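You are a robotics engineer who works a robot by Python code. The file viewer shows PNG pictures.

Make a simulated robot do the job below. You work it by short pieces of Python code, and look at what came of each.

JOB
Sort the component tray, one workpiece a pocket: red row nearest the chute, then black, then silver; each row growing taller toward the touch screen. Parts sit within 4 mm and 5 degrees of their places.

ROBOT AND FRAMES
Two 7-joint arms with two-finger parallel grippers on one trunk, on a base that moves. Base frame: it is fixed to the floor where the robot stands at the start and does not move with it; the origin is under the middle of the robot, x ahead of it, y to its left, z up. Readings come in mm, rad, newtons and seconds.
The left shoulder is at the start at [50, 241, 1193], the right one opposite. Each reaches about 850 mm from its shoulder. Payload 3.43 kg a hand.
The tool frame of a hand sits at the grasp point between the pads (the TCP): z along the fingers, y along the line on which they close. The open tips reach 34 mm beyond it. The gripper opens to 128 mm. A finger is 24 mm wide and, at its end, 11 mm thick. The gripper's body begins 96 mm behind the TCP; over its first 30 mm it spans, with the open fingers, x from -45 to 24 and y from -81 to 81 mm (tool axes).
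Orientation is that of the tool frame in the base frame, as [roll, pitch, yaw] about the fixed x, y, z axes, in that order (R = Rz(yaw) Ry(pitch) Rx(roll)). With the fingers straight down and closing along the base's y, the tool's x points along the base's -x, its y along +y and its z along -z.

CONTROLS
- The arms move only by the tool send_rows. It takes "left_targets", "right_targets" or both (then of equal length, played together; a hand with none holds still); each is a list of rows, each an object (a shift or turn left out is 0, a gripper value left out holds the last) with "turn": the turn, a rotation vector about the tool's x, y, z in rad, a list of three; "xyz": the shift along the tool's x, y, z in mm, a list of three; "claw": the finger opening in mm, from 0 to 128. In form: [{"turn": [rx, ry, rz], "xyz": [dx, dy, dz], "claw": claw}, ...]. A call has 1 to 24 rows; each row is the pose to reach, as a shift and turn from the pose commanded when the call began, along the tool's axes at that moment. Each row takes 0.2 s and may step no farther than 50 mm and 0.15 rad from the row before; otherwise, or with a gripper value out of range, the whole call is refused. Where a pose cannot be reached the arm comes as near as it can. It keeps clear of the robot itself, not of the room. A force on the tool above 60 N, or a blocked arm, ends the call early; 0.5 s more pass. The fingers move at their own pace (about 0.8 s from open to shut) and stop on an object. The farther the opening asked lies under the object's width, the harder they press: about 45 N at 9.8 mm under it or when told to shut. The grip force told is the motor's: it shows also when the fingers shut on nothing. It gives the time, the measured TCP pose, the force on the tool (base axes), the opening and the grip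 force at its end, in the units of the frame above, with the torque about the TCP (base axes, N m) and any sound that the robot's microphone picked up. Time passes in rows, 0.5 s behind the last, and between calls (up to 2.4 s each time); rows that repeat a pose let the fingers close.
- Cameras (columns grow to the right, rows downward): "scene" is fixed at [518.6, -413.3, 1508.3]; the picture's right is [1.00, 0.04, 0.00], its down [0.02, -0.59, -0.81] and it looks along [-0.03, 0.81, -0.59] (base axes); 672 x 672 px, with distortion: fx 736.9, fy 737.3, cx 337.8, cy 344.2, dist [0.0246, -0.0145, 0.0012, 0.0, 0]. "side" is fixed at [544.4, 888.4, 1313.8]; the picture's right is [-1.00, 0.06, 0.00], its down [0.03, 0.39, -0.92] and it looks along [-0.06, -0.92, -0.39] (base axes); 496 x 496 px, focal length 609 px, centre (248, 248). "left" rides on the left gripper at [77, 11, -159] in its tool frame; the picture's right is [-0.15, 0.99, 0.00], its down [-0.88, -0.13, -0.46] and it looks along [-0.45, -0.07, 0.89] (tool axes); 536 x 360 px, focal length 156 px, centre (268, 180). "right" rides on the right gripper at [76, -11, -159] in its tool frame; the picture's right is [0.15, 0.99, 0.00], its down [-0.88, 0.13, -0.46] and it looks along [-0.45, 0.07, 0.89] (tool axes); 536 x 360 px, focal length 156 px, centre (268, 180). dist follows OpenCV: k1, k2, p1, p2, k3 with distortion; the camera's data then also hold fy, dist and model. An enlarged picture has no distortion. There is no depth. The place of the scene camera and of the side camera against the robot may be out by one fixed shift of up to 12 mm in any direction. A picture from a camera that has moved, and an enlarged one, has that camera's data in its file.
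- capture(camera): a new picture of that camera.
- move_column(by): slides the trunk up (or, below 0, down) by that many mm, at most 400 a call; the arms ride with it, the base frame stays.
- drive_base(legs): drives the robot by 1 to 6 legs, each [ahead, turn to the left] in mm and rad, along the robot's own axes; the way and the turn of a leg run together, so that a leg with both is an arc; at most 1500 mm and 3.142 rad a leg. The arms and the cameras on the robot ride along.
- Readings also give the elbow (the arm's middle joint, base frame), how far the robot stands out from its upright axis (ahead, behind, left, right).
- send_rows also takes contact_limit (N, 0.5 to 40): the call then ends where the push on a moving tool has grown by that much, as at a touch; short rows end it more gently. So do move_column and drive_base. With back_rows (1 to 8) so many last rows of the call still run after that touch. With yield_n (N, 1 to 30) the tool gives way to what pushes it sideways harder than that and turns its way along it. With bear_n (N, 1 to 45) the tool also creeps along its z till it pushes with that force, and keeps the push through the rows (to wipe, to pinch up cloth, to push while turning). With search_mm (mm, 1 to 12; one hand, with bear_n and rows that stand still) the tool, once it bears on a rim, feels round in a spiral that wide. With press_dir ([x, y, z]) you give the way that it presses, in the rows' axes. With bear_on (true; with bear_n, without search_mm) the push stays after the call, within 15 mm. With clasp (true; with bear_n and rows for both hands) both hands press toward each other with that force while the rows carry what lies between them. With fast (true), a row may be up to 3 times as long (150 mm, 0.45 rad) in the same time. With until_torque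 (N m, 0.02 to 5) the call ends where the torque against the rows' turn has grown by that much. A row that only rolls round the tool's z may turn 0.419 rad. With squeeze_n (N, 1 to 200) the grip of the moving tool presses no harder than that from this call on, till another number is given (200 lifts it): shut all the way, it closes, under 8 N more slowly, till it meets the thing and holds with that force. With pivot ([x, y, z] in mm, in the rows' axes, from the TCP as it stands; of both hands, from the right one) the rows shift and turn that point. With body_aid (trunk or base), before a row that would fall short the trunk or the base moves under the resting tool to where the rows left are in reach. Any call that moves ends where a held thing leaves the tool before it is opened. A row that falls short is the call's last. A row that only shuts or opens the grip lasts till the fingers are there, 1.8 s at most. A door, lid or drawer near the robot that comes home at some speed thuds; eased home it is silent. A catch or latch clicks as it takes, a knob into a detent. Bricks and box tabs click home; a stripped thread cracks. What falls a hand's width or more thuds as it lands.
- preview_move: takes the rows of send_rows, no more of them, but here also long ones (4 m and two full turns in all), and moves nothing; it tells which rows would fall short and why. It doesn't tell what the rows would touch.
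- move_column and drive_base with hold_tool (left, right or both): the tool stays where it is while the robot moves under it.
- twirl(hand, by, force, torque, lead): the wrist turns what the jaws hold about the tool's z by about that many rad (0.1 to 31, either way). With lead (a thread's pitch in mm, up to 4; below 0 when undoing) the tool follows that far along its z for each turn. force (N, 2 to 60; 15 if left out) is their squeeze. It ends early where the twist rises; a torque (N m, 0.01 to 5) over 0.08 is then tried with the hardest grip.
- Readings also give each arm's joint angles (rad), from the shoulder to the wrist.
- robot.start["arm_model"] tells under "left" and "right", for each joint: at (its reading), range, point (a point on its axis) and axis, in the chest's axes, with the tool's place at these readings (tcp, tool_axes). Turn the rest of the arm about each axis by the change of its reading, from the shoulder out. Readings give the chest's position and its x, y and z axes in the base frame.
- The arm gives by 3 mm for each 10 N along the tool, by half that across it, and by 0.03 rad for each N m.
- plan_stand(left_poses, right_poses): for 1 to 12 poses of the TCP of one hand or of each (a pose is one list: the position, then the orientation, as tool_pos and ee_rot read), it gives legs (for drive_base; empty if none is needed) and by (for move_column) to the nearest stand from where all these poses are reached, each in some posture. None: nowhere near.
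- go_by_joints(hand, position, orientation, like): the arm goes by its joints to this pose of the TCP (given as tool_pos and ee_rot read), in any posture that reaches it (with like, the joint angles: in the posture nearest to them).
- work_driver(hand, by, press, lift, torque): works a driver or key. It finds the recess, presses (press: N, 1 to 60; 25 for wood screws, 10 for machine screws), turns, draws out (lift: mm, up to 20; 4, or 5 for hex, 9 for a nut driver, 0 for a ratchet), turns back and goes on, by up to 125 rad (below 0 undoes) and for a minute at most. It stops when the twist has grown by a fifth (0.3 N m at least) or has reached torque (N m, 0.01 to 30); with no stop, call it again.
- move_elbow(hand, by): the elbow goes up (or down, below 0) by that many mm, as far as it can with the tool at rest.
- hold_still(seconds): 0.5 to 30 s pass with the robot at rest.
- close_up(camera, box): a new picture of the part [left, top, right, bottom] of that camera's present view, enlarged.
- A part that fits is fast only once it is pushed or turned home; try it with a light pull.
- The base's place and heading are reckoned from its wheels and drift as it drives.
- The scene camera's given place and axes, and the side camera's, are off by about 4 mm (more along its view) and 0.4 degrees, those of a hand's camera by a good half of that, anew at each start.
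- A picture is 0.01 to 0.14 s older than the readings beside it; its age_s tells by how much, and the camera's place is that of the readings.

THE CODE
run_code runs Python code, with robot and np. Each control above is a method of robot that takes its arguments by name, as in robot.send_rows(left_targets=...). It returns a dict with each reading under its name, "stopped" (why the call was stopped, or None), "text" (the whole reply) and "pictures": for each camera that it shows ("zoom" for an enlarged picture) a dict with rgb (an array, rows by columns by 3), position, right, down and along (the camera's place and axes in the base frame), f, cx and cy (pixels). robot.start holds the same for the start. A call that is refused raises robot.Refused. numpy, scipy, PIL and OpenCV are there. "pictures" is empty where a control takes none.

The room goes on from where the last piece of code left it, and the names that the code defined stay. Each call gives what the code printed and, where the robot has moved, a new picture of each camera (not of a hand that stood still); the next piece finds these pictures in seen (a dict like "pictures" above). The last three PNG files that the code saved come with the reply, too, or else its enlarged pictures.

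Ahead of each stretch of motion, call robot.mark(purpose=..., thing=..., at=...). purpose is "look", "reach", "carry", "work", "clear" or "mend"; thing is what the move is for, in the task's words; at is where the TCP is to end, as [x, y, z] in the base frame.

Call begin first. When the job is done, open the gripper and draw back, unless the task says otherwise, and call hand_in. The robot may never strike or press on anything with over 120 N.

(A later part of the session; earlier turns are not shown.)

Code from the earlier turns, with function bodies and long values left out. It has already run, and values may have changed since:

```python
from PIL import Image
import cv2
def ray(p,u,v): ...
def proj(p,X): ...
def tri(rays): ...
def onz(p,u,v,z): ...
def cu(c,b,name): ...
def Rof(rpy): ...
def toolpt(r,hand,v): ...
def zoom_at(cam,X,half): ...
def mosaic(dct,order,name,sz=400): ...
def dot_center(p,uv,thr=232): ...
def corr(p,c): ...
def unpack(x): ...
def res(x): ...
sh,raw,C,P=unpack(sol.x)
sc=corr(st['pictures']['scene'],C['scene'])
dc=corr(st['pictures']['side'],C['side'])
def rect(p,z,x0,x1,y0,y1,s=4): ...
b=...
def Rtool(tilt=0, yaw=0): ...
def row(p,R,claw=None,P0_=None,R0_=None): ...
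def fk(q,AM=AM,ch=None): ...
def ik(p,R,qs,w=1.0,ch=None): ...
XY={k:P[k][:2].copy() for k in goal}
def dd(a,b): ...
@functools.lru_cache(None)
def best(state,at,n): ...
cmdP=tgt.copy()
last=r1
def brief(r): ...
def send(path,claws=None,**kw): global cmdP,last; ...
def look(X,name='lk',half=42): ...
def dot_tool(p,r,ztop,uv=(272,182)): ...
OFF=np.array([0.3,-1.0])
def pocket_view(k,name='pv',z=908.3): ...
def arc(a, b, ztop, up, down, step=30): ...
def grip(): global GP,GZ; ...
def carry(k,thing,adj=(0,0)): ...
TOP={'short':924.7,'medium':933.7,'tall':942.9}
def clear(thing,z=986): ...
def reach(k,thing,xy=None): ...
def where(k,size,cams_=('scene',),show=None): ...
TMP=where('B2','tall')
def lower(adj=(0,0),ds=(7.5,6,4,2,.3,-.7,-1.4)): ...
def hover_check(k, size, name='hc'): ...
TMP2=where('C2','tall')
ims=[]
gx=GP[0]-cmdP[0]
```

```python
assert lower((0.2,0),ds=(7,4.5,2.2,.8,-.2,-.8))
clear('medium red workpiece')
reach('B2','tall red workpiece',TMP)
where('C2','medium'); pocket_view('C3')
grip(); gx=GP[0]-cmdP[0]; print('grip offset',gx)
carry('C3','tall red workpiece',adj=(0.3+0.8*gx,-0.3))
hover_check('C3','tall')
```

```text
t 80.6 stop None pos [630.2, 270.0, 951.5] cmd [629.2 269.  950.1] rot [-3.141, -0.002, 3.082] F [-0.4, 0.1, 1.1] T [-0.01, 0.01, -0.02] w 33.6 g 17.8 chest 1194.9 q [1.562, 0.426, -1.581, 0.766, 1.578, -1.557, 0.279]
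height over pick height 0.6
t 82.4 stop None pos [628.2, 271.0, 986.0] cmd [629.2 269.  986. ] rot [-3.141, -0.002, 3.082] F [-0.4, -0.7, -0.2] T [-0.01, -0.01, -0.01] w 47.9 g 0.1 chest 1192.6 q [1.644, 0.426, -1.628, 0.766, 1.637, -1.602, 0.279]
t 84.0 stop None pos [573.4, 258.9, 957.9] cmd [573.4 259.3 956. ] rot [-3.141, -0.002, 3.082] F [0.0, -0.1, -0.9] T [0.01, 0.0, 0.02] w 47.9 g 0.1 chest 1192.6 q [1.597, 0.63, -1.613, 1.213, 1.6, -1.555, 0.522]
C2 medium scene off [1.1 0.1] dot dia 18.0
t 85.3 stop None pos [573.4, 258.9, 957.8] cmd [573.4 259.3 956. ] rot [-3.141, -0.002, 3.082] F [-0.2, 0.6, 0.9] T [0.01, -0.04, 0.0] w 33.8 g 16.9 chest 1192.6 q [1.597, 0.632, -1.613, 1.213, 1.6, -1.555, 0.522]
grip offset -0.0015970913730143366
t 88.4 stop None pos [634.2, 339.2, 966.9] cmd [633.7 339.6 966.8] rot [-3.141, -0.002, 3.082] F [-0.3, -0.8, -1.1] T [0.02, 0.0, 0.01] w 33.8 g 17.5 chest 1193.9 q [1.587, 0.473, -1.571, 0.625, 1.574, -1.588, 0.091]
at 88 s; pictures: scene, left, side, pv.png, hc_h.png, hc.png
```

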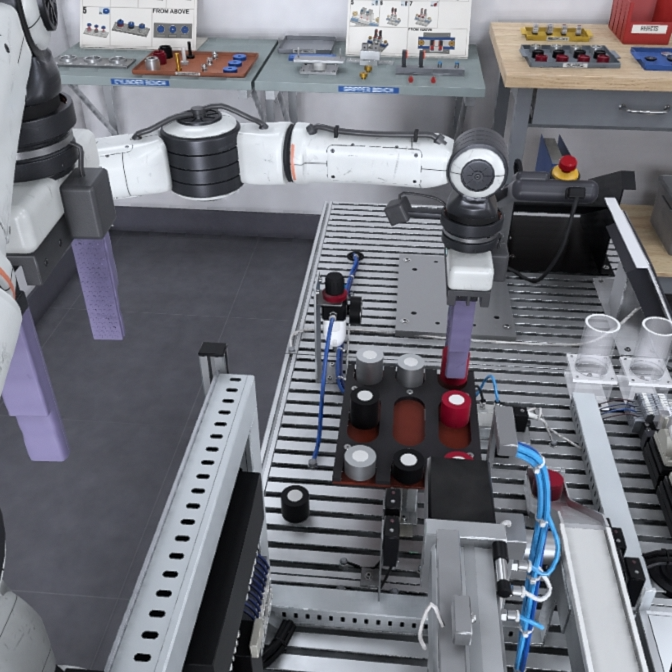

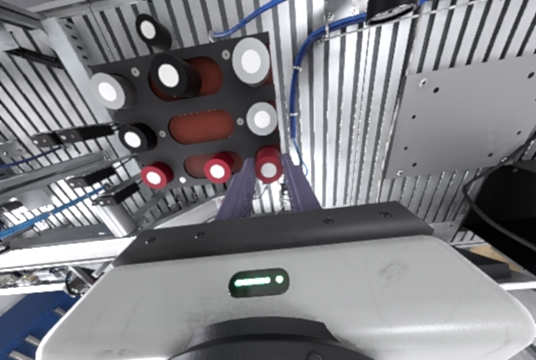

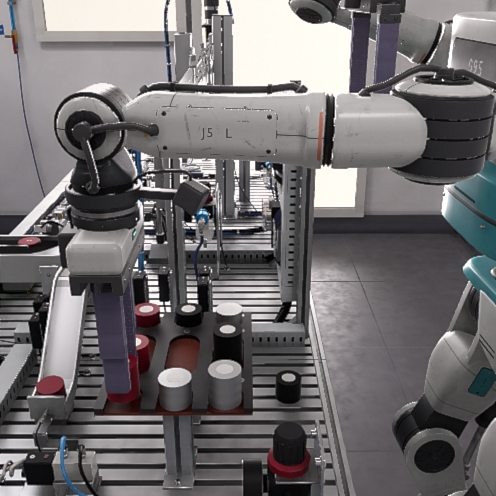

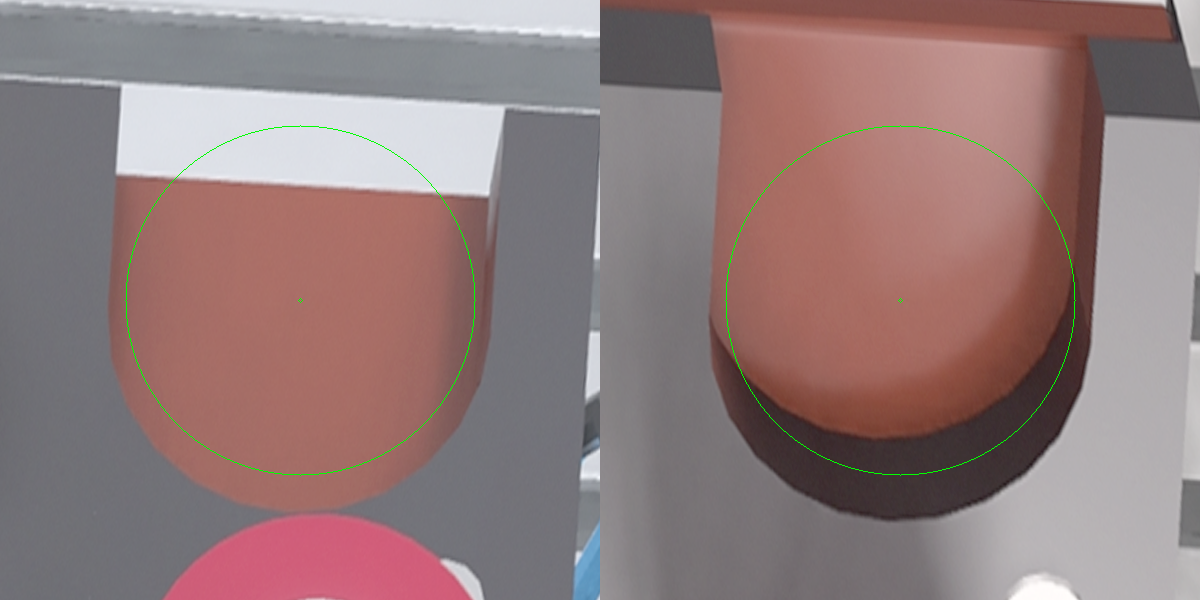

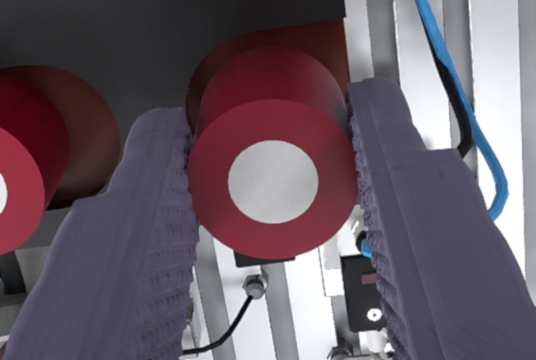

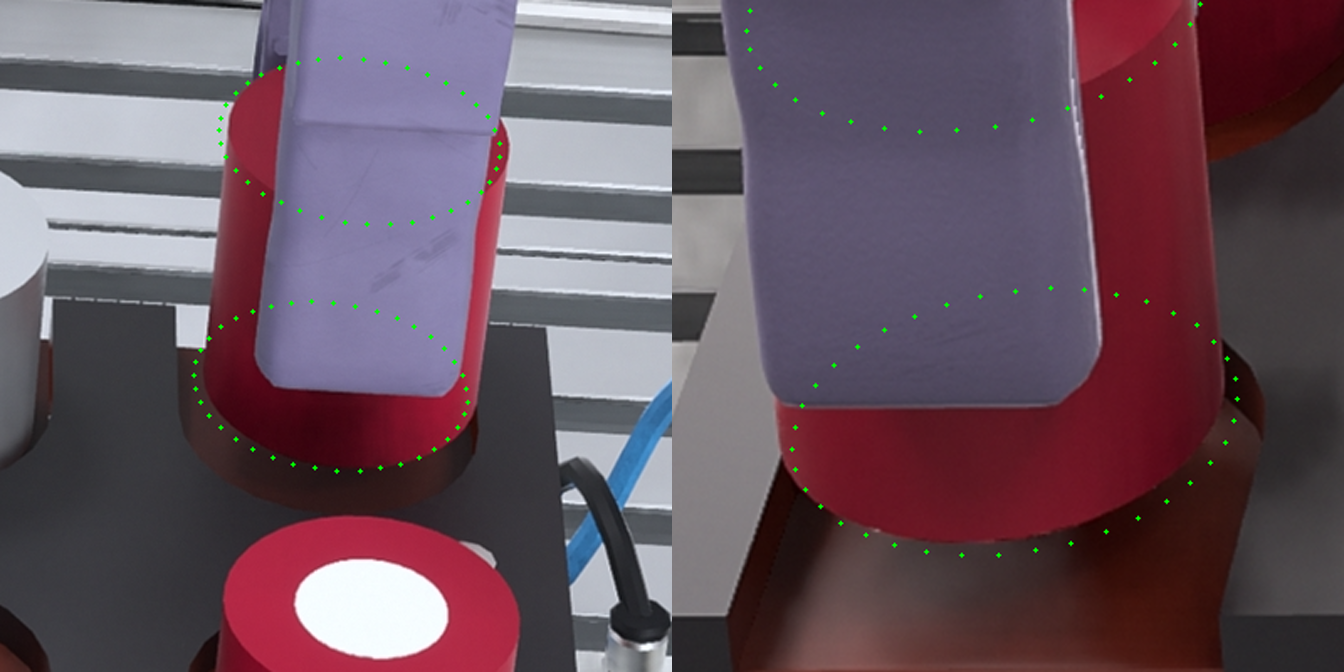

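```python
assert lower((-1.0,0),ds=(7.5,6,4,1.8,0,-1.1,-1.8))
clear('tall red workpiece')
reach('B3','medium silver workpiece')
where('C3','tall',('side',))
grip(); gx=GP[0]-cmdP[0]; print('grip offset',gx)
carry('B2','medium silver workpiece',adj=(0.4+0.8*gx,0))
hover_check('B2','medium')
```

```text
t 90.3 stop None pos [631.2, 339.6, 957.5] cmd [632.7 339.6 956. ] rot [-3.141, -0.002, 3.082] F [-0.3, -0.3, 0.6] T [0.0, 0.01, 0.02] w 33.8 g 17.2 chest 1193.9 q [1.569, 0.482, -1.569, 0.635, 1.569, -1.573, 0.094]
height over pick height -0.3
t 91.9 stop None pos [633.0, 340.5, 988.3] cmd [632.7 339.6 986. ] rot [-3.141, -0.002, 3.082] F [0.0, 0.1, 0.7] T [0.01, 0.01, 0.04] w 48.1 g 0.1 chest 1195.7 q [1.632, 0.476, -1.613, 0.625, 1.614, -1.609, 0.087]
t 93.7 stop None pos [577.5, 343.2, 948.3] cmd [578.5 343.5 949. ] rot [-3.141, -0.004, 3.082] F [0.0, -0.7, -0.5] T [0.0, 0.01, 0.04] w 48.1 g 0.0 chest 1195.8 q [1.562, 0.742, -1.592, 1.121, 1.578, -1.546, 0.319]
C3 tall side off [-0.   1.2] dot dia 18.7
t 94.9 stop None pos [578.9, 343.1, 949.7] cmd [578.5 343.5 949. ] rot [-3.141, -0.004, 3.082] F [-0.1, -0.1, -0.4] T [0.01, -0.02, -0.02] w 34.1 g 16.7 chest 1195.8 q [1.564, 0.742, -1.592, 1.122, 1.578, -1.548, 0.319]
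grip offset 0.4477249228716573
t 97.6 stop None pos [573.3, 257.7, 960.0] cmd [573.9 259.5 958.7] rot [-3.141, -0.004, 3.082] F [-0.6, -0.8, 0.2] T [0.0, 0.0, -0.01] w 34.1 g 16.6 chest 1195.8 q [1.587, 0.625, -1.599, 1.206, 1.592, -1.56, 0.522]
at 98 s; pictures: scene, left, side, hc_h.png, hc.png
```

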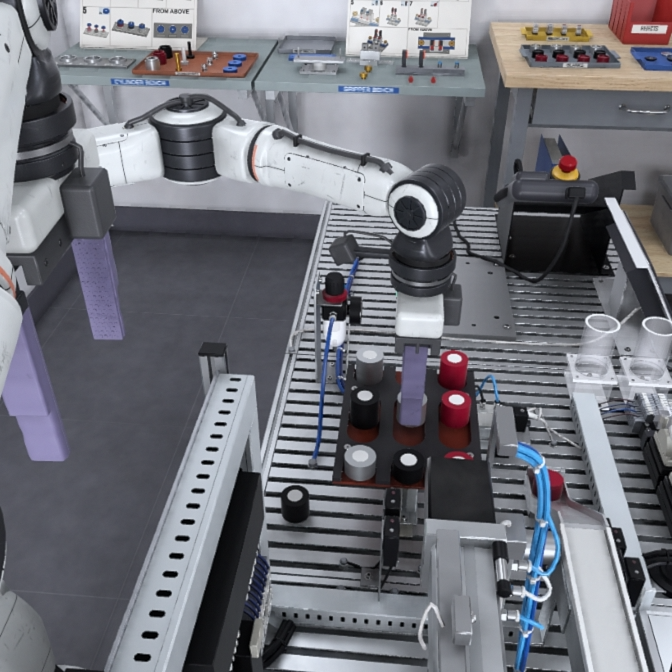

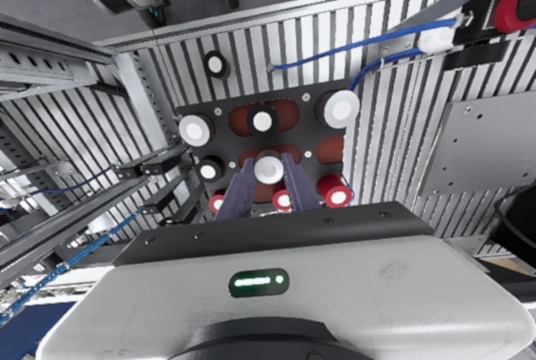

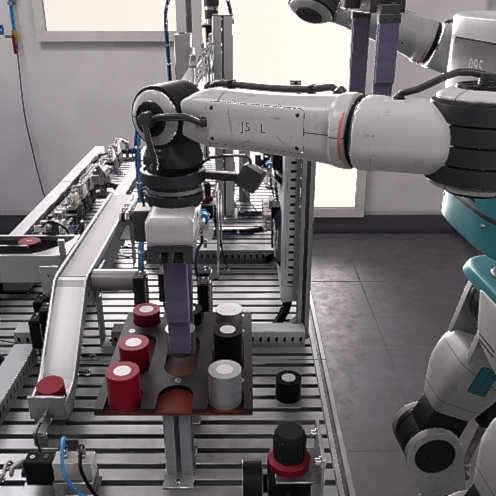

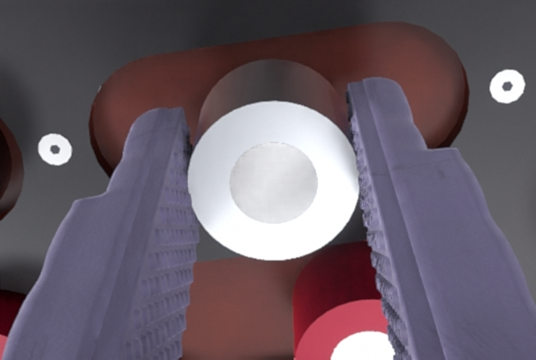

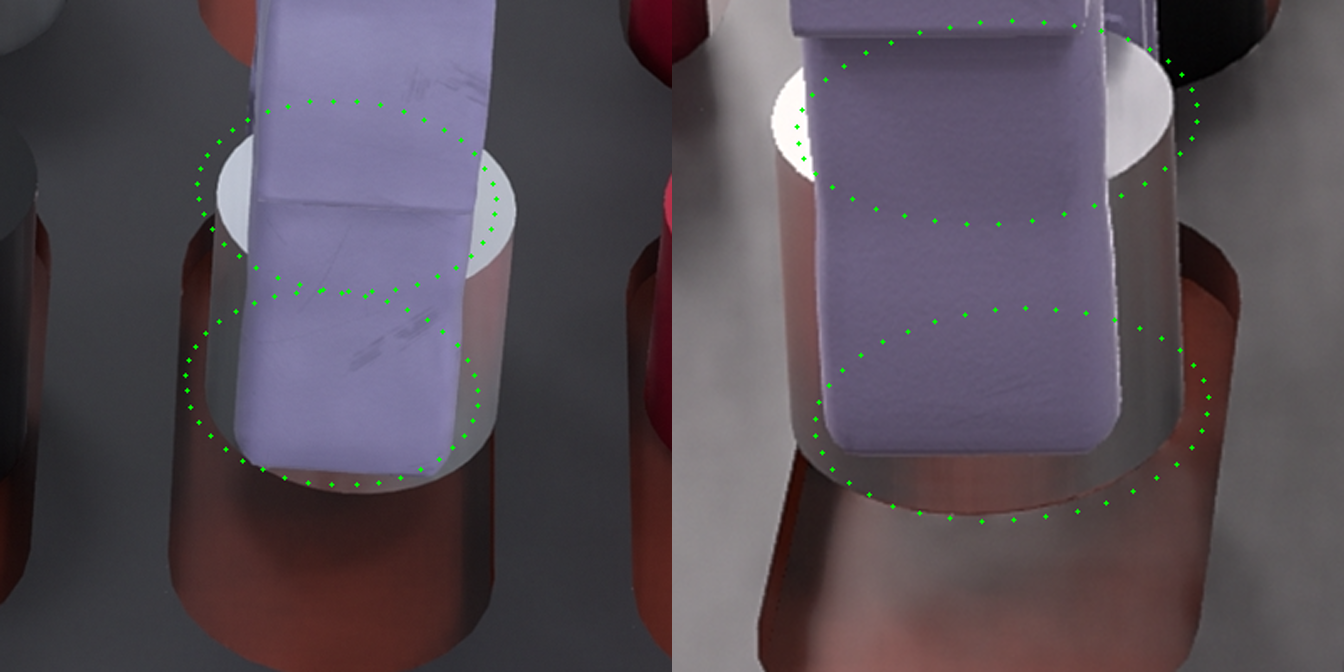

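```python
assert lower((-2.0,0),ds=(8.3,7.2,6,4,2,.3,-.7,-1.4))
clear('medium silver workpiece')
reach('A2','tall black workpiece')
TMP=where('B2','medium'); where('C3','tall'); pocket_view('B3')
grip(); gx=GP[0]-cmdP[0]; print('grip offset',gx)
carry('B3','tall black workpiece',adj=(0.3*gx,-0.5))
hover_check('B3','tall')
```

```text
t 99.7 stop None pos [572.6, 259.6, 951.9] cmd [571.9 259.5 948.3] rot [-3.141, -0.004, 3.082] F [0.4, 1.1, -0.1] T [0.02, 0.01, 0.01] w 34.1 g 16.9 chest 1195.8 q [1.571, 0.632, -1.6, 1.216, 1.581, -1.545, 0.525]
height over pick height 2.2
t 101.5 stop None pos [571.7, 259.6, 987.7] cmd [571.9 259.5 986. ] rot [-3.141, -0.004, 3.082] F [-0.2, 0.7, 0.8] T [0.01, 0.02, -0.02] w 47.9 g 0.0 chest 1191.1 q [1.663, 0.63, -1.628, 1.21, 1.644, -1.597, 0.52]
t 103.2 stop None pos [517.8, 261.4, 958.5] cmd [519.4 262.6 956. ] rot [-3.141, -0.004, 3.082] F [0.5, -1.1, -0.8] T [0.0, 0.03, 0.01] w 47.9 g 0.2 chest 1191.1 q [1.611, 0.789, -1.621, 1.522, 1.602, -1.552, 0.672]
B2 medium scene off [ 0.3 -0.2] dot dia 18.0
C3 tall scene off [-0.2  0.7] dot dia 17.9
t 104.7 stop None pos [517.9, 261.4, 958.4] cmd [519.4 262.6 956. ] rot [-3.141, -0.004, 3.082] F [-0.4, 0.1, 0.2] T [-0.01, 0.06, -0.01] w 34.0 g 17.8 chest 1191.1 q [1.611, 0.789, -1.621, 1.522, 1.602, -1.552, 0.672]
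grip offset -1.4718706401447434
t 107.6 stop None pos [577.5, 342.5, 968.6] cmd [578.  343.  967.4] rot [3.14, -0.004, 3.082] F [0.6, -0.9, -1.0] T [0.02, 0.01, 0.03] w 34.0 g 17.5 chest 1194.9 q [1.613, 0.744, -1.614, 1.129, 1.606, -1.574, 0.325]
at 108 s; pictures: scene, left, side, pv.png, hc_h.png, hc.png
```

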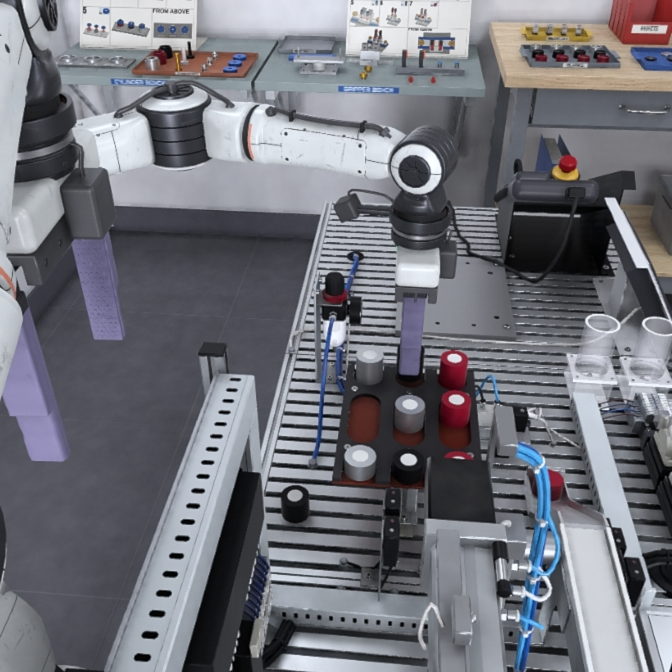

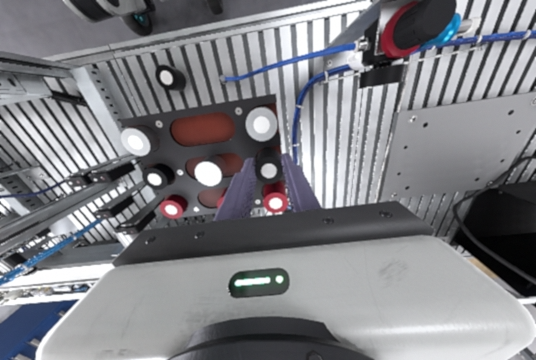

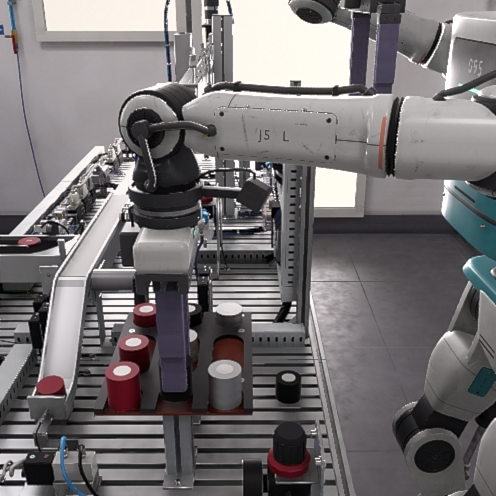

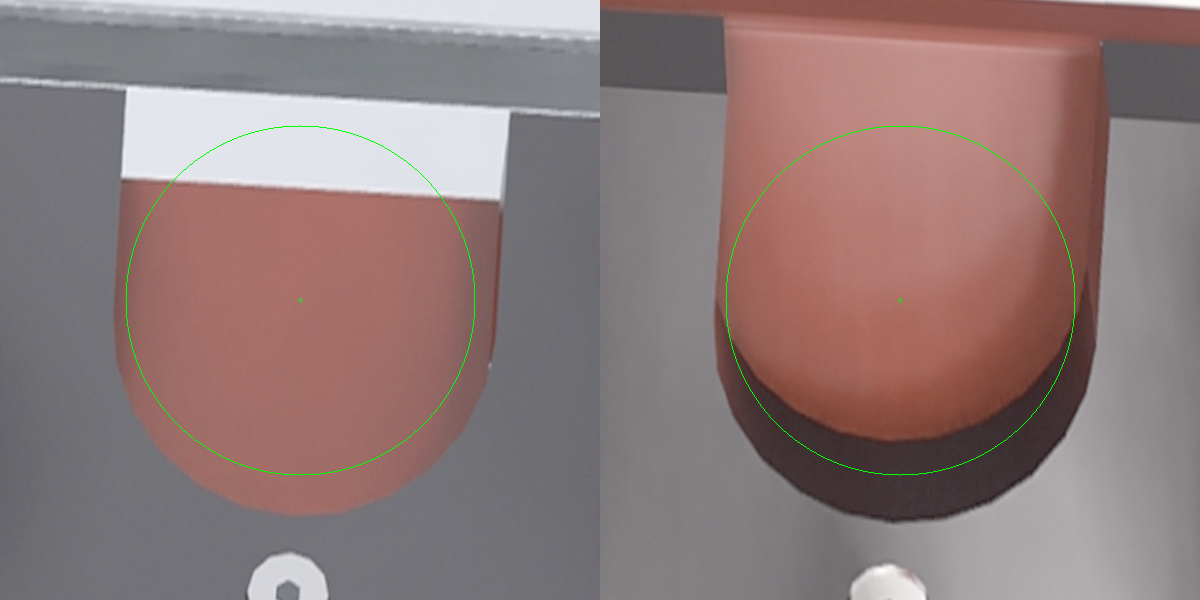

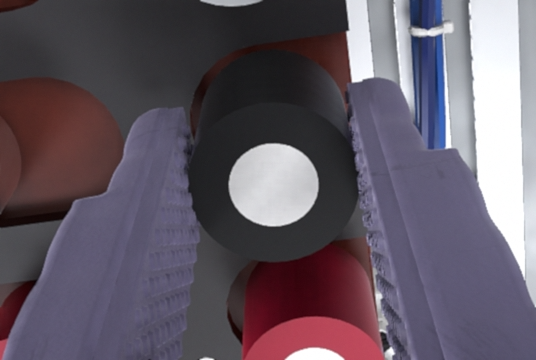

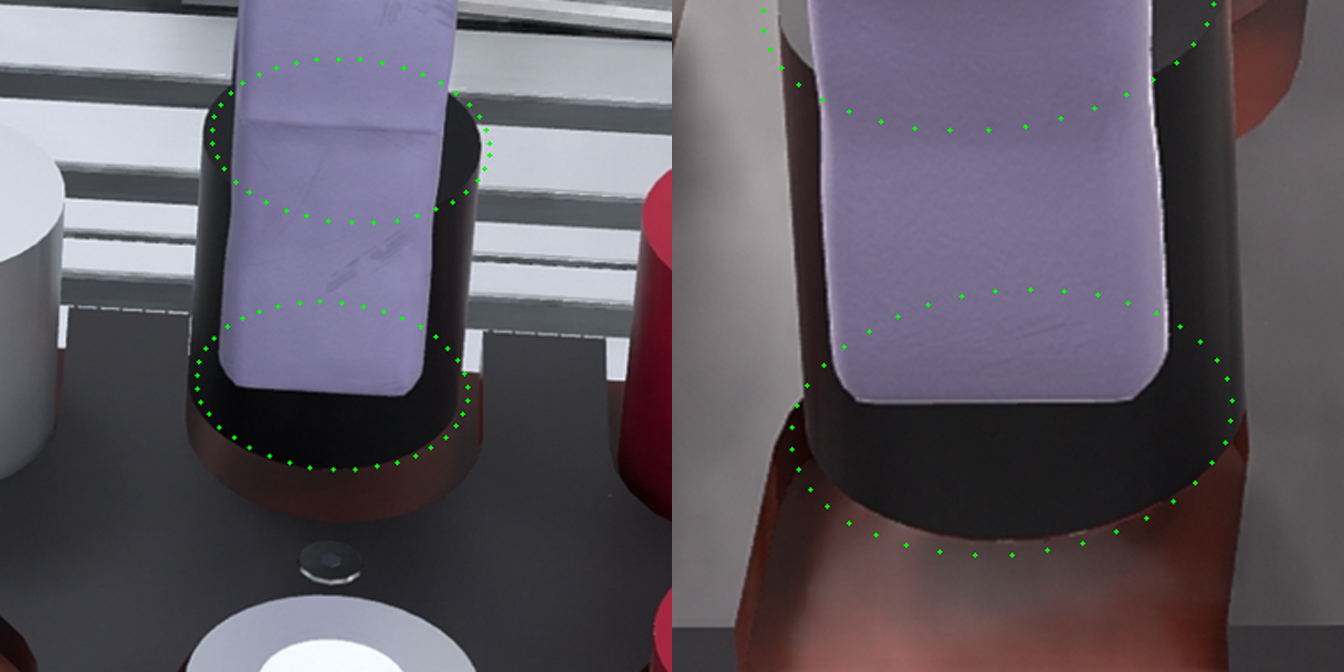

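```python
assert lower((1.5,0),ds=(8,6.8,5.3,3.3,1.2,-.6,-1.6,-2.3))
clear('tall black workpiece')
reach('B2','medium silver workpiece',TMP)
where('B3','tall',('side',)); pocket_view('A2')
grip(); gx=GP[0]-cmdP[0]; print('grip offset',gx)
carry('A2','medium silver workpiece',adj=(0.3*gx,0))
hover_check('A2','medium')
```

```text
t 109.5 stop None pos [579.0, 342.4, 958.1] cmd [579.5 343.  956.1] rot [-3.141, -0.004, 3.082] F [0.1, -0.9, 1.7] T [0.0, -0.01, 0.0] w 34.0 g 17.4 chest 1195.0 q [1.592, 0.733, -1.614, 1.108, 1.599, -1.555, 0.314]
height over pick height -0.3
t 111.2 stop None pos [577.1, 343.4, 985.8] cmd [579.5 343.  986. ] rot [-3.141, -0.004, 3.082] F [-0.6, -0.6, -0.7] T [-0.01, 0.02, -0.01] w 48.0 g 0.0 chest 1194.9 q [1.634, 0.733, -1.593, 1.108, 1.604, -1.611, 0.316]
t 113.2 stop None pos [573.6, 259.6, 950.1] cmd [573.5 259.3 949. ] rot [-3.141, -0.004, 3.082] F [0.1, 0.1, 0.1] T [0.01, -0.02, 0.03] w 48.0 g 0.1 chest 1194.8 q [1.574, 0.625, -1.606, 1.203, 1.587, -1.545, 0.518]
B3 tall side off [ 1.7 -0.5] dot dia 18.2
t 114.5 stop None pos [573.5, 259.6, 950.0] cmd [573.5 259.3 949. ] rot [-3.141, -0.004, 3.082] F [-0.9, -0.4, 0.0] T [0.0, 0.0, 0.02] w 34.2 g 17.4 chest 1194.8 q [1.574, 0.625, -1.606, 1.204, 1.587, -1.545, 0.518]
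grip offset 0.018038390358015022
t 117.1 stop None pos [519.3, 261.2, 960.4] cmd [519.4 262.6 959. ] rot [-3.141, -0.004, 3.082] F [-0.4, -0.3, 0.0] T [-0.02, 0.0, -0.03] w 34.2 g 17.4 chest 1192.9 q [1.625, 0.785, -1.637, 1.515, 1.613, -1.546, 0.668]
at 117 s; pictures: scene, left, side, pv.png, hc_h.png, hc.png
```

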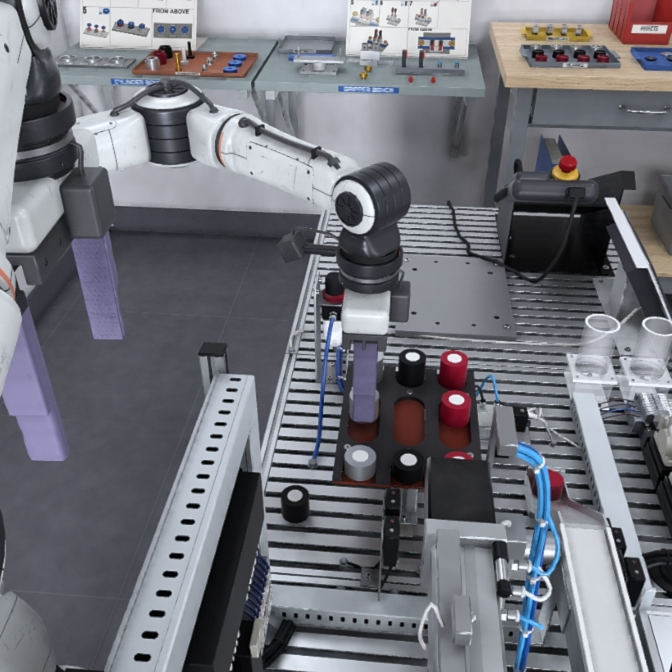

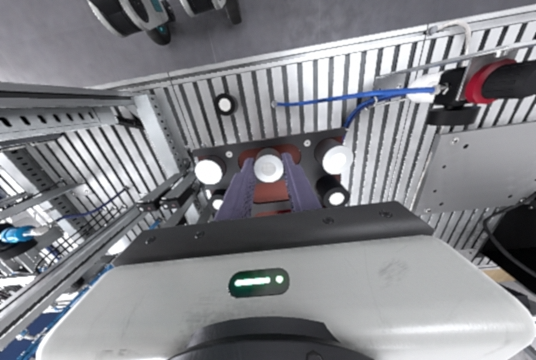

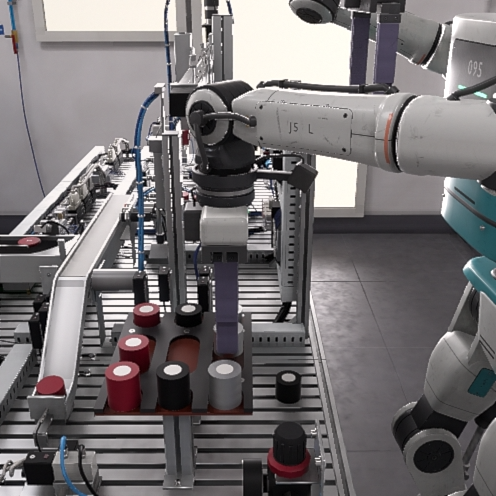

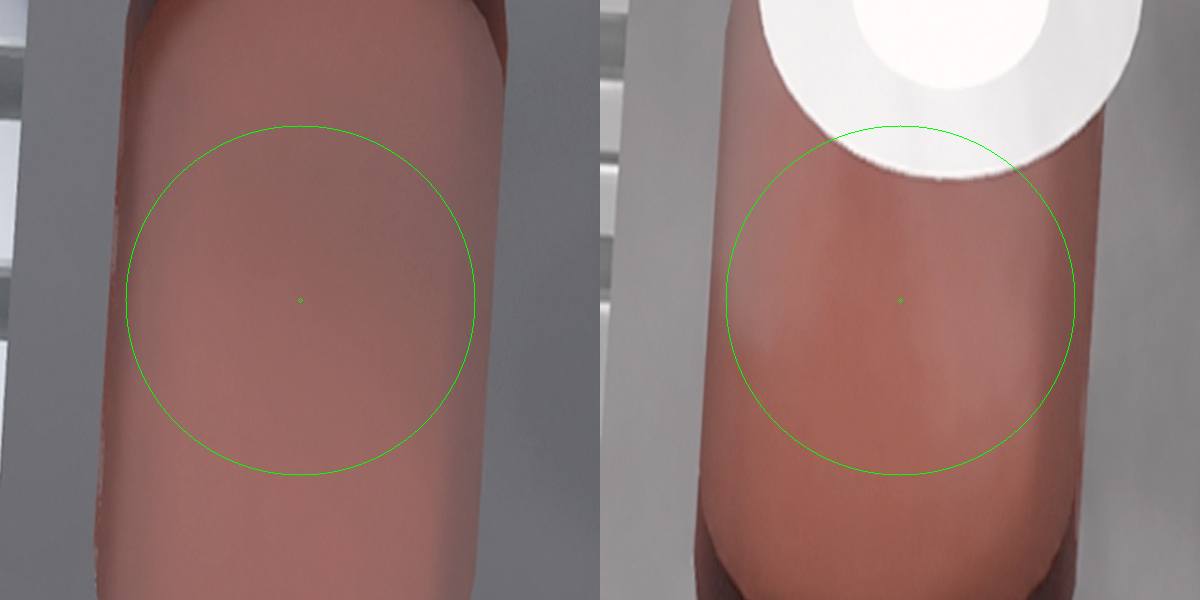

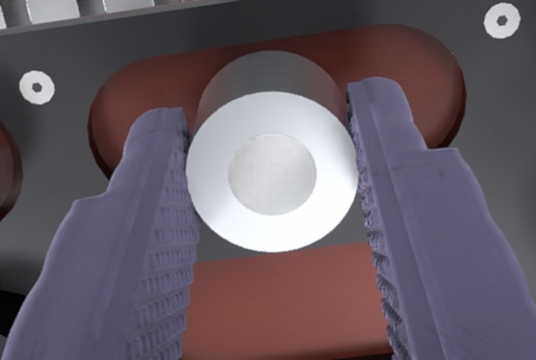

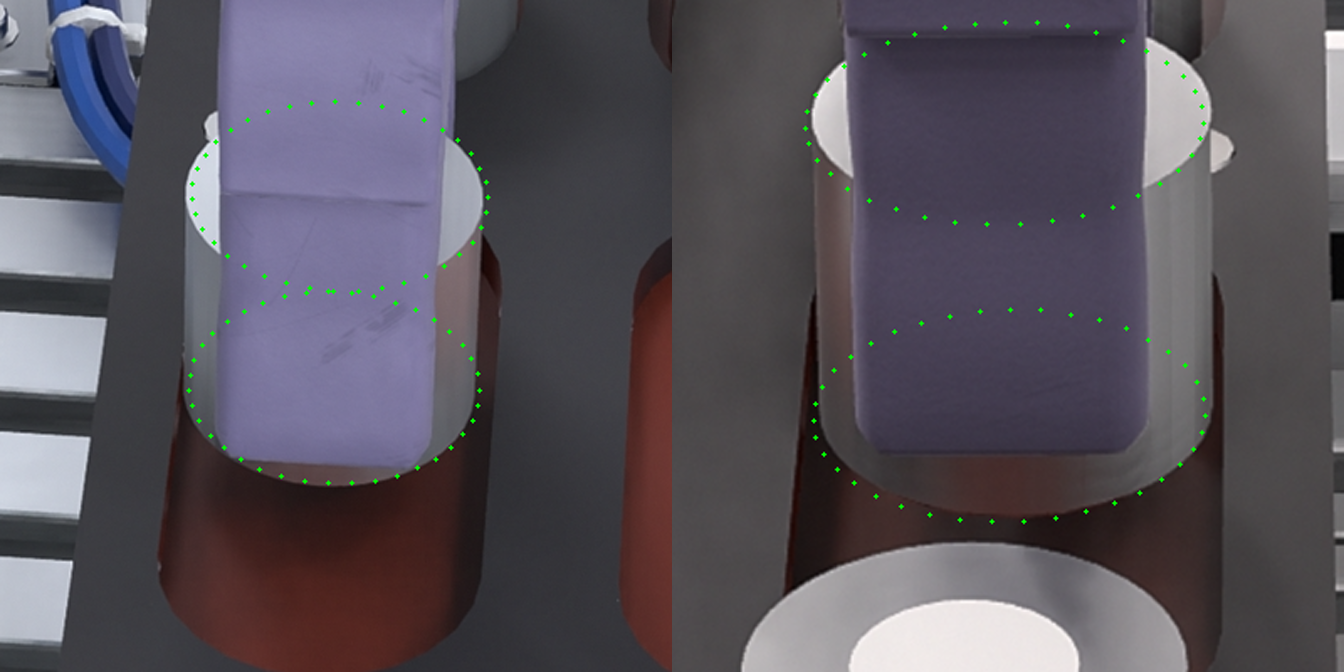

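```python
assert lower((0.4,0.3))
clear('medium silver workpiece')
where('B3','tall')
X=np.array([*XY['T'],829.5]); rays=[]
for cam,base in(('scene',sc),('side',dc)):
    u,v=proj(base,X); p=corr(robot.close_up(camera=cam,box=[float(u-45),float(v-45),float(u+45),float(v+45)])['pictures']['zoom'],C[cam])
    e=dot_center(p,proj(p,X),120); rays.append(ray(p,e[0][0]+.5,e[0][1]+.5)); print(e)
TX,e=tri(rays); print('parked at',TX.round(1),e); assert np.linalg.norm(TX-X)<3
g=np.array([*(TX[:2]+OFF),845.]); a=cmdP.copy()
robot.mark(purpose='reach',thing='medium black workpiece',at=g.tolist())
send([[*(a[:2]+s*(g[:2]-a[:2])),z] for s,z in[(.08,991),(.33,993),(.63,988),(.88,971),(.98,944),(1,914),(1,887),(1,866),(1,853),(1,847),(1,845)]])
where('A2','medium'); pocket_view('B2')
grip()
GZT=GZ; GZ=GZT+(TOP['medium']-TX[2])
b=np.array([*(XY['B2']+OFF+[.3,0]),GZ]); a=cmdP.copy()
robot.mark(purpose='carry',thing='medium black workpiece',at=b.tolist())
send([[*(a[:2]+s*(b[:2]-a[:2])),z] for s,z in[(0,850),(0,868),(0,898),(0,932),(.01,965),(.08,991),(.26,1005),(.5,1009),(.74,1007),(.91,1001),(.985,991),(1,GZ+29),(1,GZ+18),(1,GZ+12.5),(1,GZ+10)]])
hover_check('B2','medium')
```

```text
t 118.8 stop None pos [519.8, 263.9, 948.6] cmd [519.8 262.9 948.6] rot [-3.141, -0.004, 3.082] F [-0.3, 1.0, -0.1] T [0.0, 0.05, 0.0] w 34.2 g 17.9 chest 1192.9 q [1.604, 0.787, -1.642, 1.511, 1.599, -1.529, 0.663]
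height over pick height -1.4
t 120.5 stop None pos [518.9, 263.3, 985.8] cmd [519.8 262.9 986. ] rot [-3.141, -0.004, 3.082] F [0.6, -0.5, 0.0] T [0.0, 0.0, -0.01] w 48.1 g 0.0 chest 1192.9 q [1.656, 0.787, -1.606, 1.511, 1.63, -1.604, 0.667]
B3 tall scene off [ 1.6 -1.2] dot dia 17.6
((344.1874694824219, 337.3157043457031), (82.7187271118164, 110.45378875732422), 85.59515380859375)
((241.56300354003906, 239.82757568359375), (42.87452697753906, 73.94157409667969), 93.30964660644531)
parked at [436.4 205.4 830.8] [0.05264526208170787, 0.052645262081720365]
t 122.9 stop None pos [437.9, 202.5, 864.4] cmd [436.7 204.4 845. ] rot [3.116, 0.0, 3.082] F [-4.3, 1.0, 38.6] T [1.19, 0.45, 0.02] w 48.2 g 0.6 chest 1195.5 q [1.449, 0.782, -1.728, 1.833, 1.41, -1.381, 1.016]
A2 medium scene off [-0.1  1.3] dot dia 18.0
t 126.4 stop None pos [441.0, 204.0, 865.0] cmd [436.7 204.4 845. ] rot [3.134, 0.009, 3.082] F [0.7, 5.6, 36.5] T [0.28, 0.32, 0.03] w 0.1 g 15.6 chest 1194.6 q [1.447, 0.796, -1.719, 1.829, 1.415, -1.367, 0.997]
Traceback (most recent call last):
  File "code34", line 14, in <module>
    grip()
    ~~~~^^
  File "code19", line 23, in grip
    assert 31<r['left_width']<37
           ^^^^^^^^^^^^^^^^^^^^^
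AssertionError
at 126 s; pictures: scene, left, side, pv.png
```

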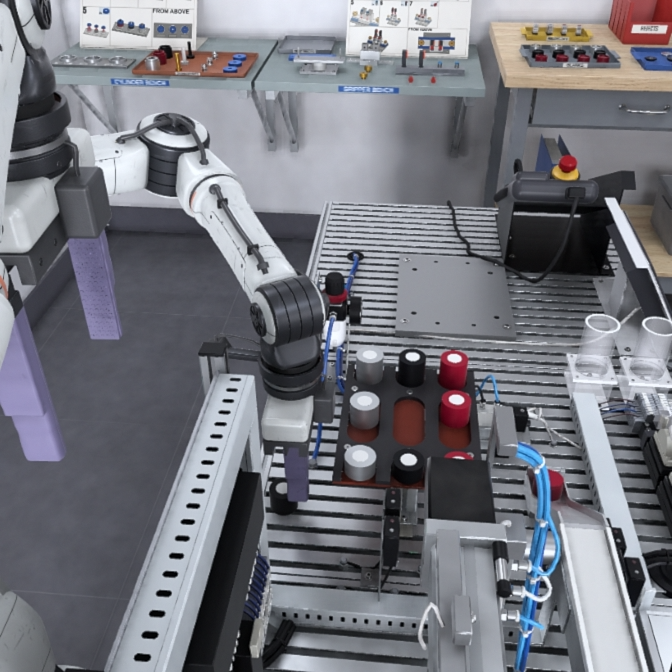

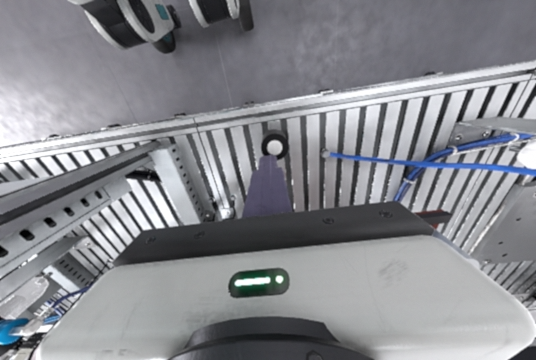

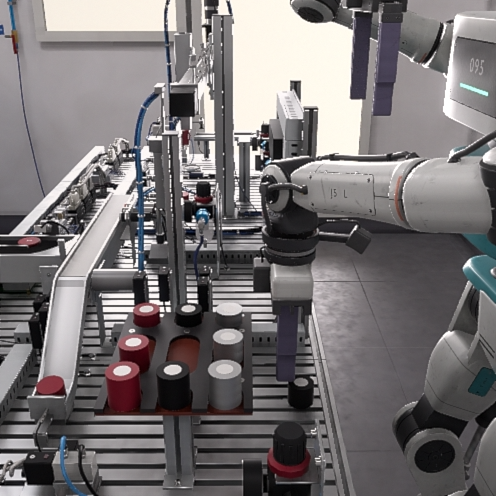

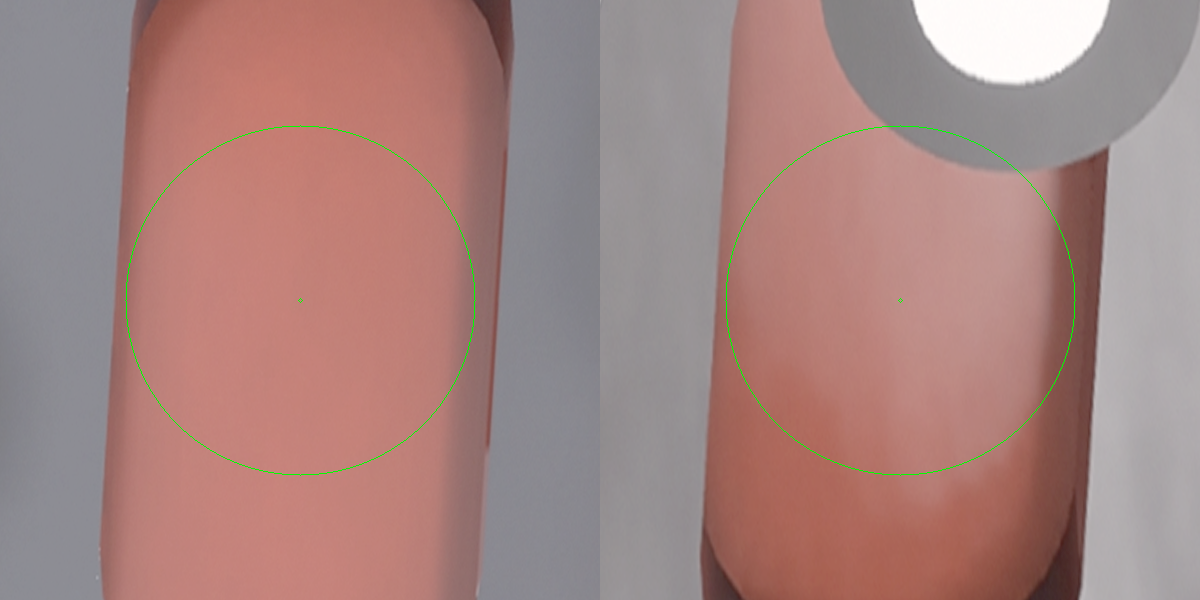

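```python
print(last['text'])
L=look([428,210,825])
```

```text
clock: 126.4
left_tool_pos: [441.0, 204.0, 865.0]
left_ee_rot: [3.134, 0.009, 3.082]
left_contact_force: [0.7, 5.6, 36.5]
left_mean force: [-0.47, 5.63, 36.92]
left_torque: [0.28, 0.32, 0.03]
left_width: 0.1
left_gripper_force: 15.6
left_joint angles: [1.447, 0.796, -1.719, 1.829, 1.415, -1.367, 0.997]
left_elbow: [279.3, 447.7, 1163.2]
right_tool_pos: [303.4, 5.9, 1191.1]
right_ee_rot: [3.139, 0.001, 3.141]
right_contact_force: [0.5, -0.4, -0.1]
right_mean force: [-0.06, 0.0, -0.04]
right_torque: [0.05, -0.03, 0.01]
right_width: 128.0
right_gripper_force: 0.0
right_joint angles: [1.916, 0.147, -1.148, 1.744, -1.122, 1.946, -1.384]
right_elbow: [337.8, -268.7, 1308.6]
left joints allow a turn about the tool's z of: [4.014, -1.92]
trunk travel left (down, up): [-366.0, 35.0]
robot x, y, heading: [-0.3, 0.6, 0.002]
stands out: [486.0, 280.0, 513.0, 327.0]
chest position: [-1.4, -1.9, 1194.6]
chest axes: [[1.0, 0.0, 0.0025], [0.0, 1.0, 0.0009], [-0.0025, -0.0009, 1.0]]
at 126 s; pictures: lk.png, lk_h.png
```

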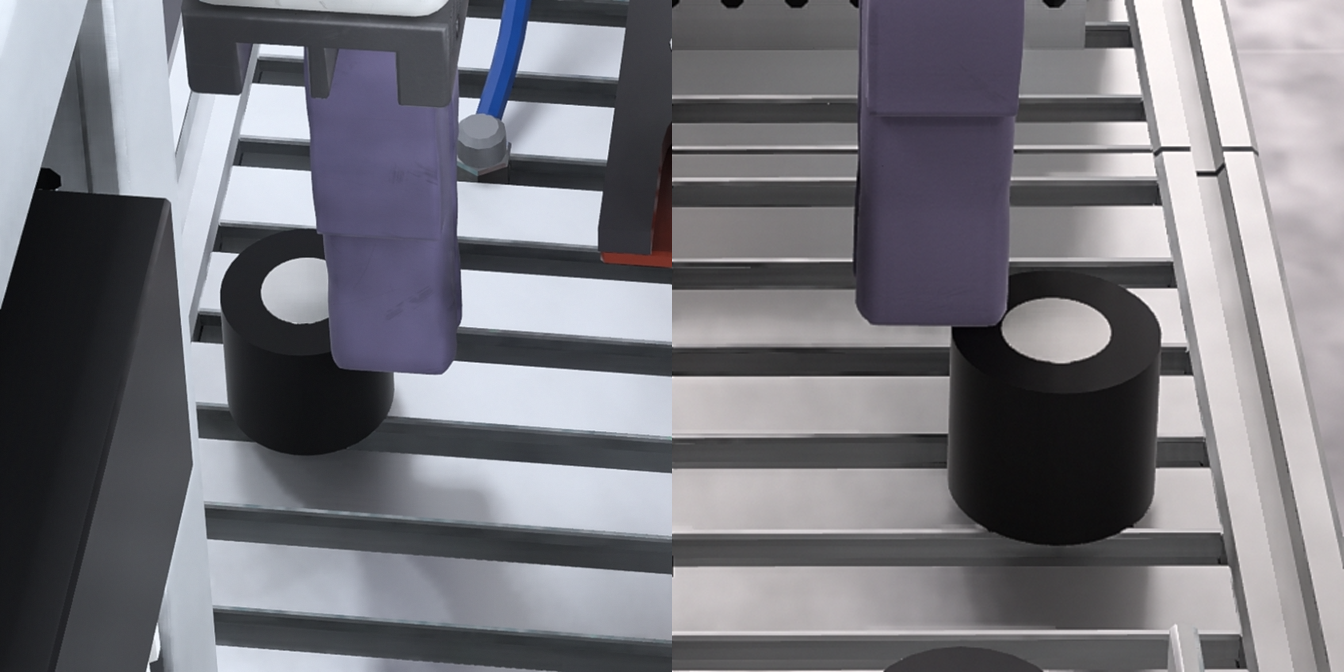

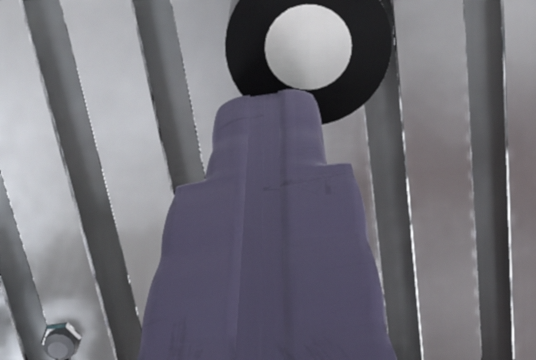

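```python
TX,e=tri([ray(L[0],308,291),ray(L[1],(1056-672)*496/672,330*496/672)]); print(TX.round(1),e)
g=np.array([*(TX[:2]+OFF),846.]); a=cmdP.copy()
robot.mark(purpose='mend',thing='medium black workpiece',at=g.tolist())
a1=np.array([438.5,204.4])
send([[*a[:2],853],[*a1,863],[*a1,872],[*a1,879],[*(a1+.35*(g[:2]-a1)),882],[*(a1+.8*(g[:2]-a1)),881],[*g[:2],878]],[None,None,None,62,62,62,62])
L=look([*TX[:2],830])
```

```text
[421.5 217.1 830.7] [0.3568969001721146, 0.3568969001720047]
t 128.4 stop None pos [422.3, 214.9, 879.5] cmd [421.8 216.1 878. ] rot [3.138, 0.002, 3.08] F [-0.6, 0.0, 0.2] T [-0.01, -0.02, -0.03] w 62.2 g 0.0 chest 1195.3 q [1.463, 0.864, -1.7, 1.927, 1.428, -1.401, 1.019]
at 128 s; pictures: scene, left, side, lk.png, lk_h.png
```

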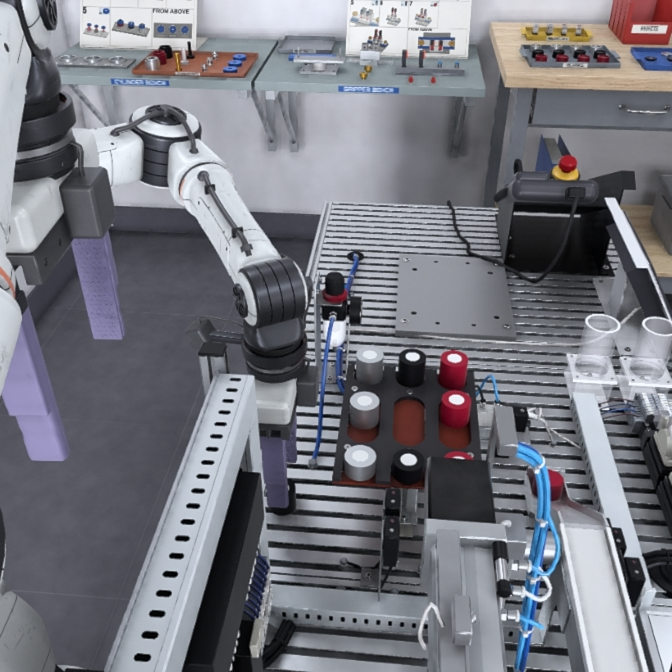

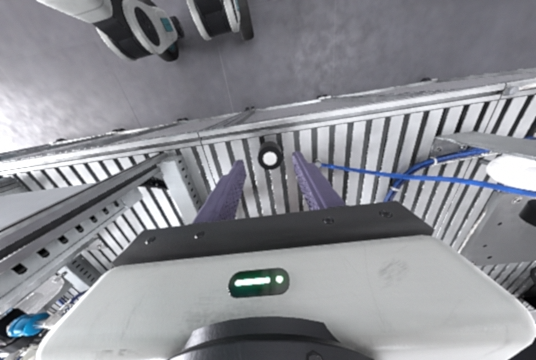

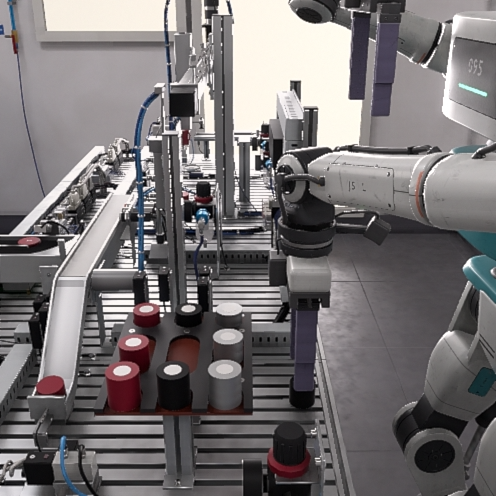

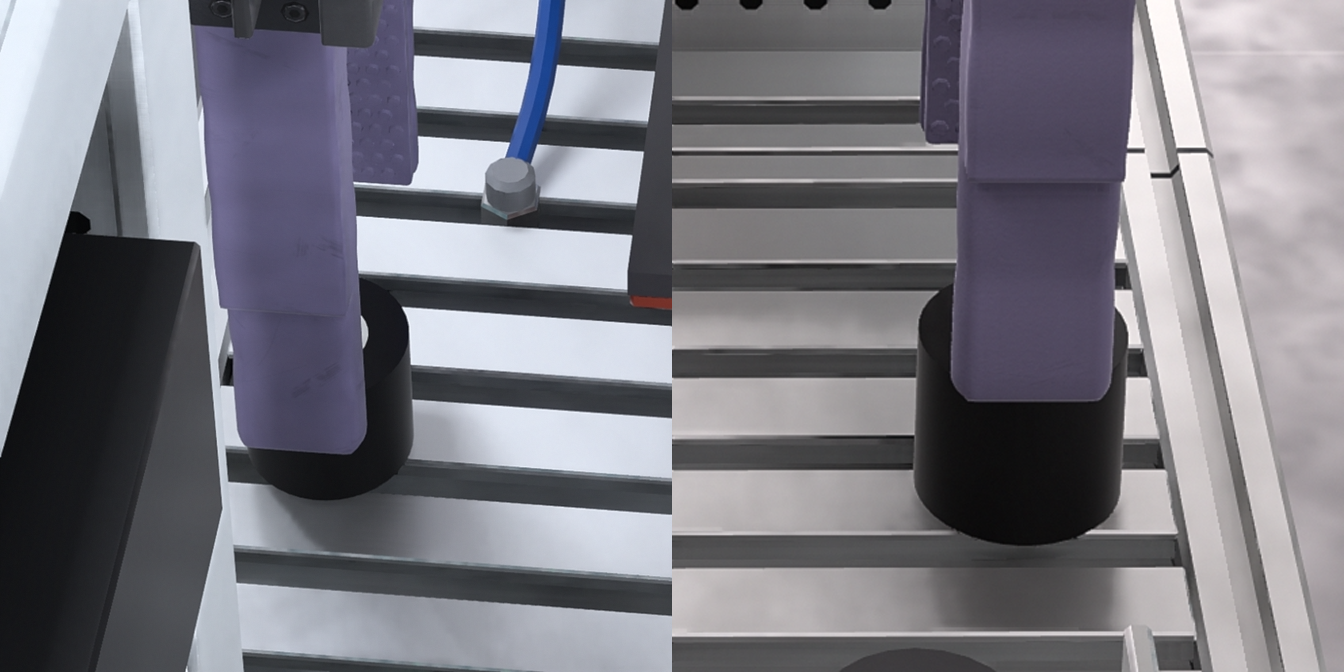

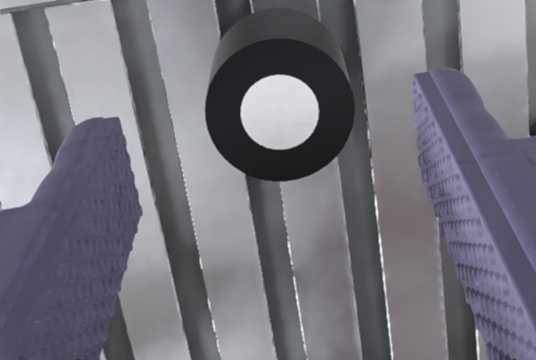

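```python
print(dot_tool(L[2],last,830.7,(279,111)))
r=send([[*g[:2],z] for z in(873,868,863,858,853,849,846)],contact_limit=5)
assert r['stopped'] is None and abs(r['left_tool_pos'][2]-846)<4
grip()
GZT=GZ; GZ=GZT+(TOP['medium']-TX[2])
b=np.array([*(XY['B2']+OFF+[.5,0]),GZ]); a=cmdP.copy()
robot.mark(purpose='carry',thing='medium black workpiece',at=b.tolist())
send([[*(a[:2]+s*(b[:2]-a[:2])),z] for s,z in[(0,851),(0,866),(0,890),(0,918),(.005,946),(.03,973),(.11,996),(.27,1008),(.48,1011),(.69,1010),(.86,1006),(.96,998),(.995,988),(1,GZ+28),(1,GZ+18),(1,GZ+12.5),(1,GZ+10)]])
hover_check('B2','medium')
```

```text
(array([ 7.08,  1.99, 48.79]), array([279.1, 108.7]), array([64.5, 76.8]))
t 130.3 stop None pos [421.8, 215.0, 847.7] cmd [421.8 216.1 846. ] rot [3.138, 0.002, 3.08] F [0.1, 0.0, 0.1] T [-0.03, 0.0, 0.0] w 62.2 g 0.0 chest 1195.2 q [1.426, 0.852, -1.752, 1.897, 1.382, -1.332, 1.016]
t 132.4 stop None pos [421.9, 215.2, 847.9] cmd [421.8 216.1 846. ] rot [3.138, 0.002, 3.08] F [0.1, -0.1, -0.3] T [-0.01, 0.01, -0.03] w 33.6 g 16.6 chest 1195.2 q [1.426, 0.852, -1.752, 1.897, 1.382, -1.332, 1.016]
t 136.3 stop None pos [573.1, 259.0, 962.3] cmd [573.7 259.5 960.9] rot [3.141, 0.0, 3.081] F [0.2, -0.4, -0.6] T [0.02, -0.01, 0.0] w 33.6 g 17.0 chest 1193.1 q [1.602, 0.63, -1.609, 1.218, 1.602, -1.562, 0.527]
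at 136 s; pictures: scene, left, side, hc_h.png, hc.png
```

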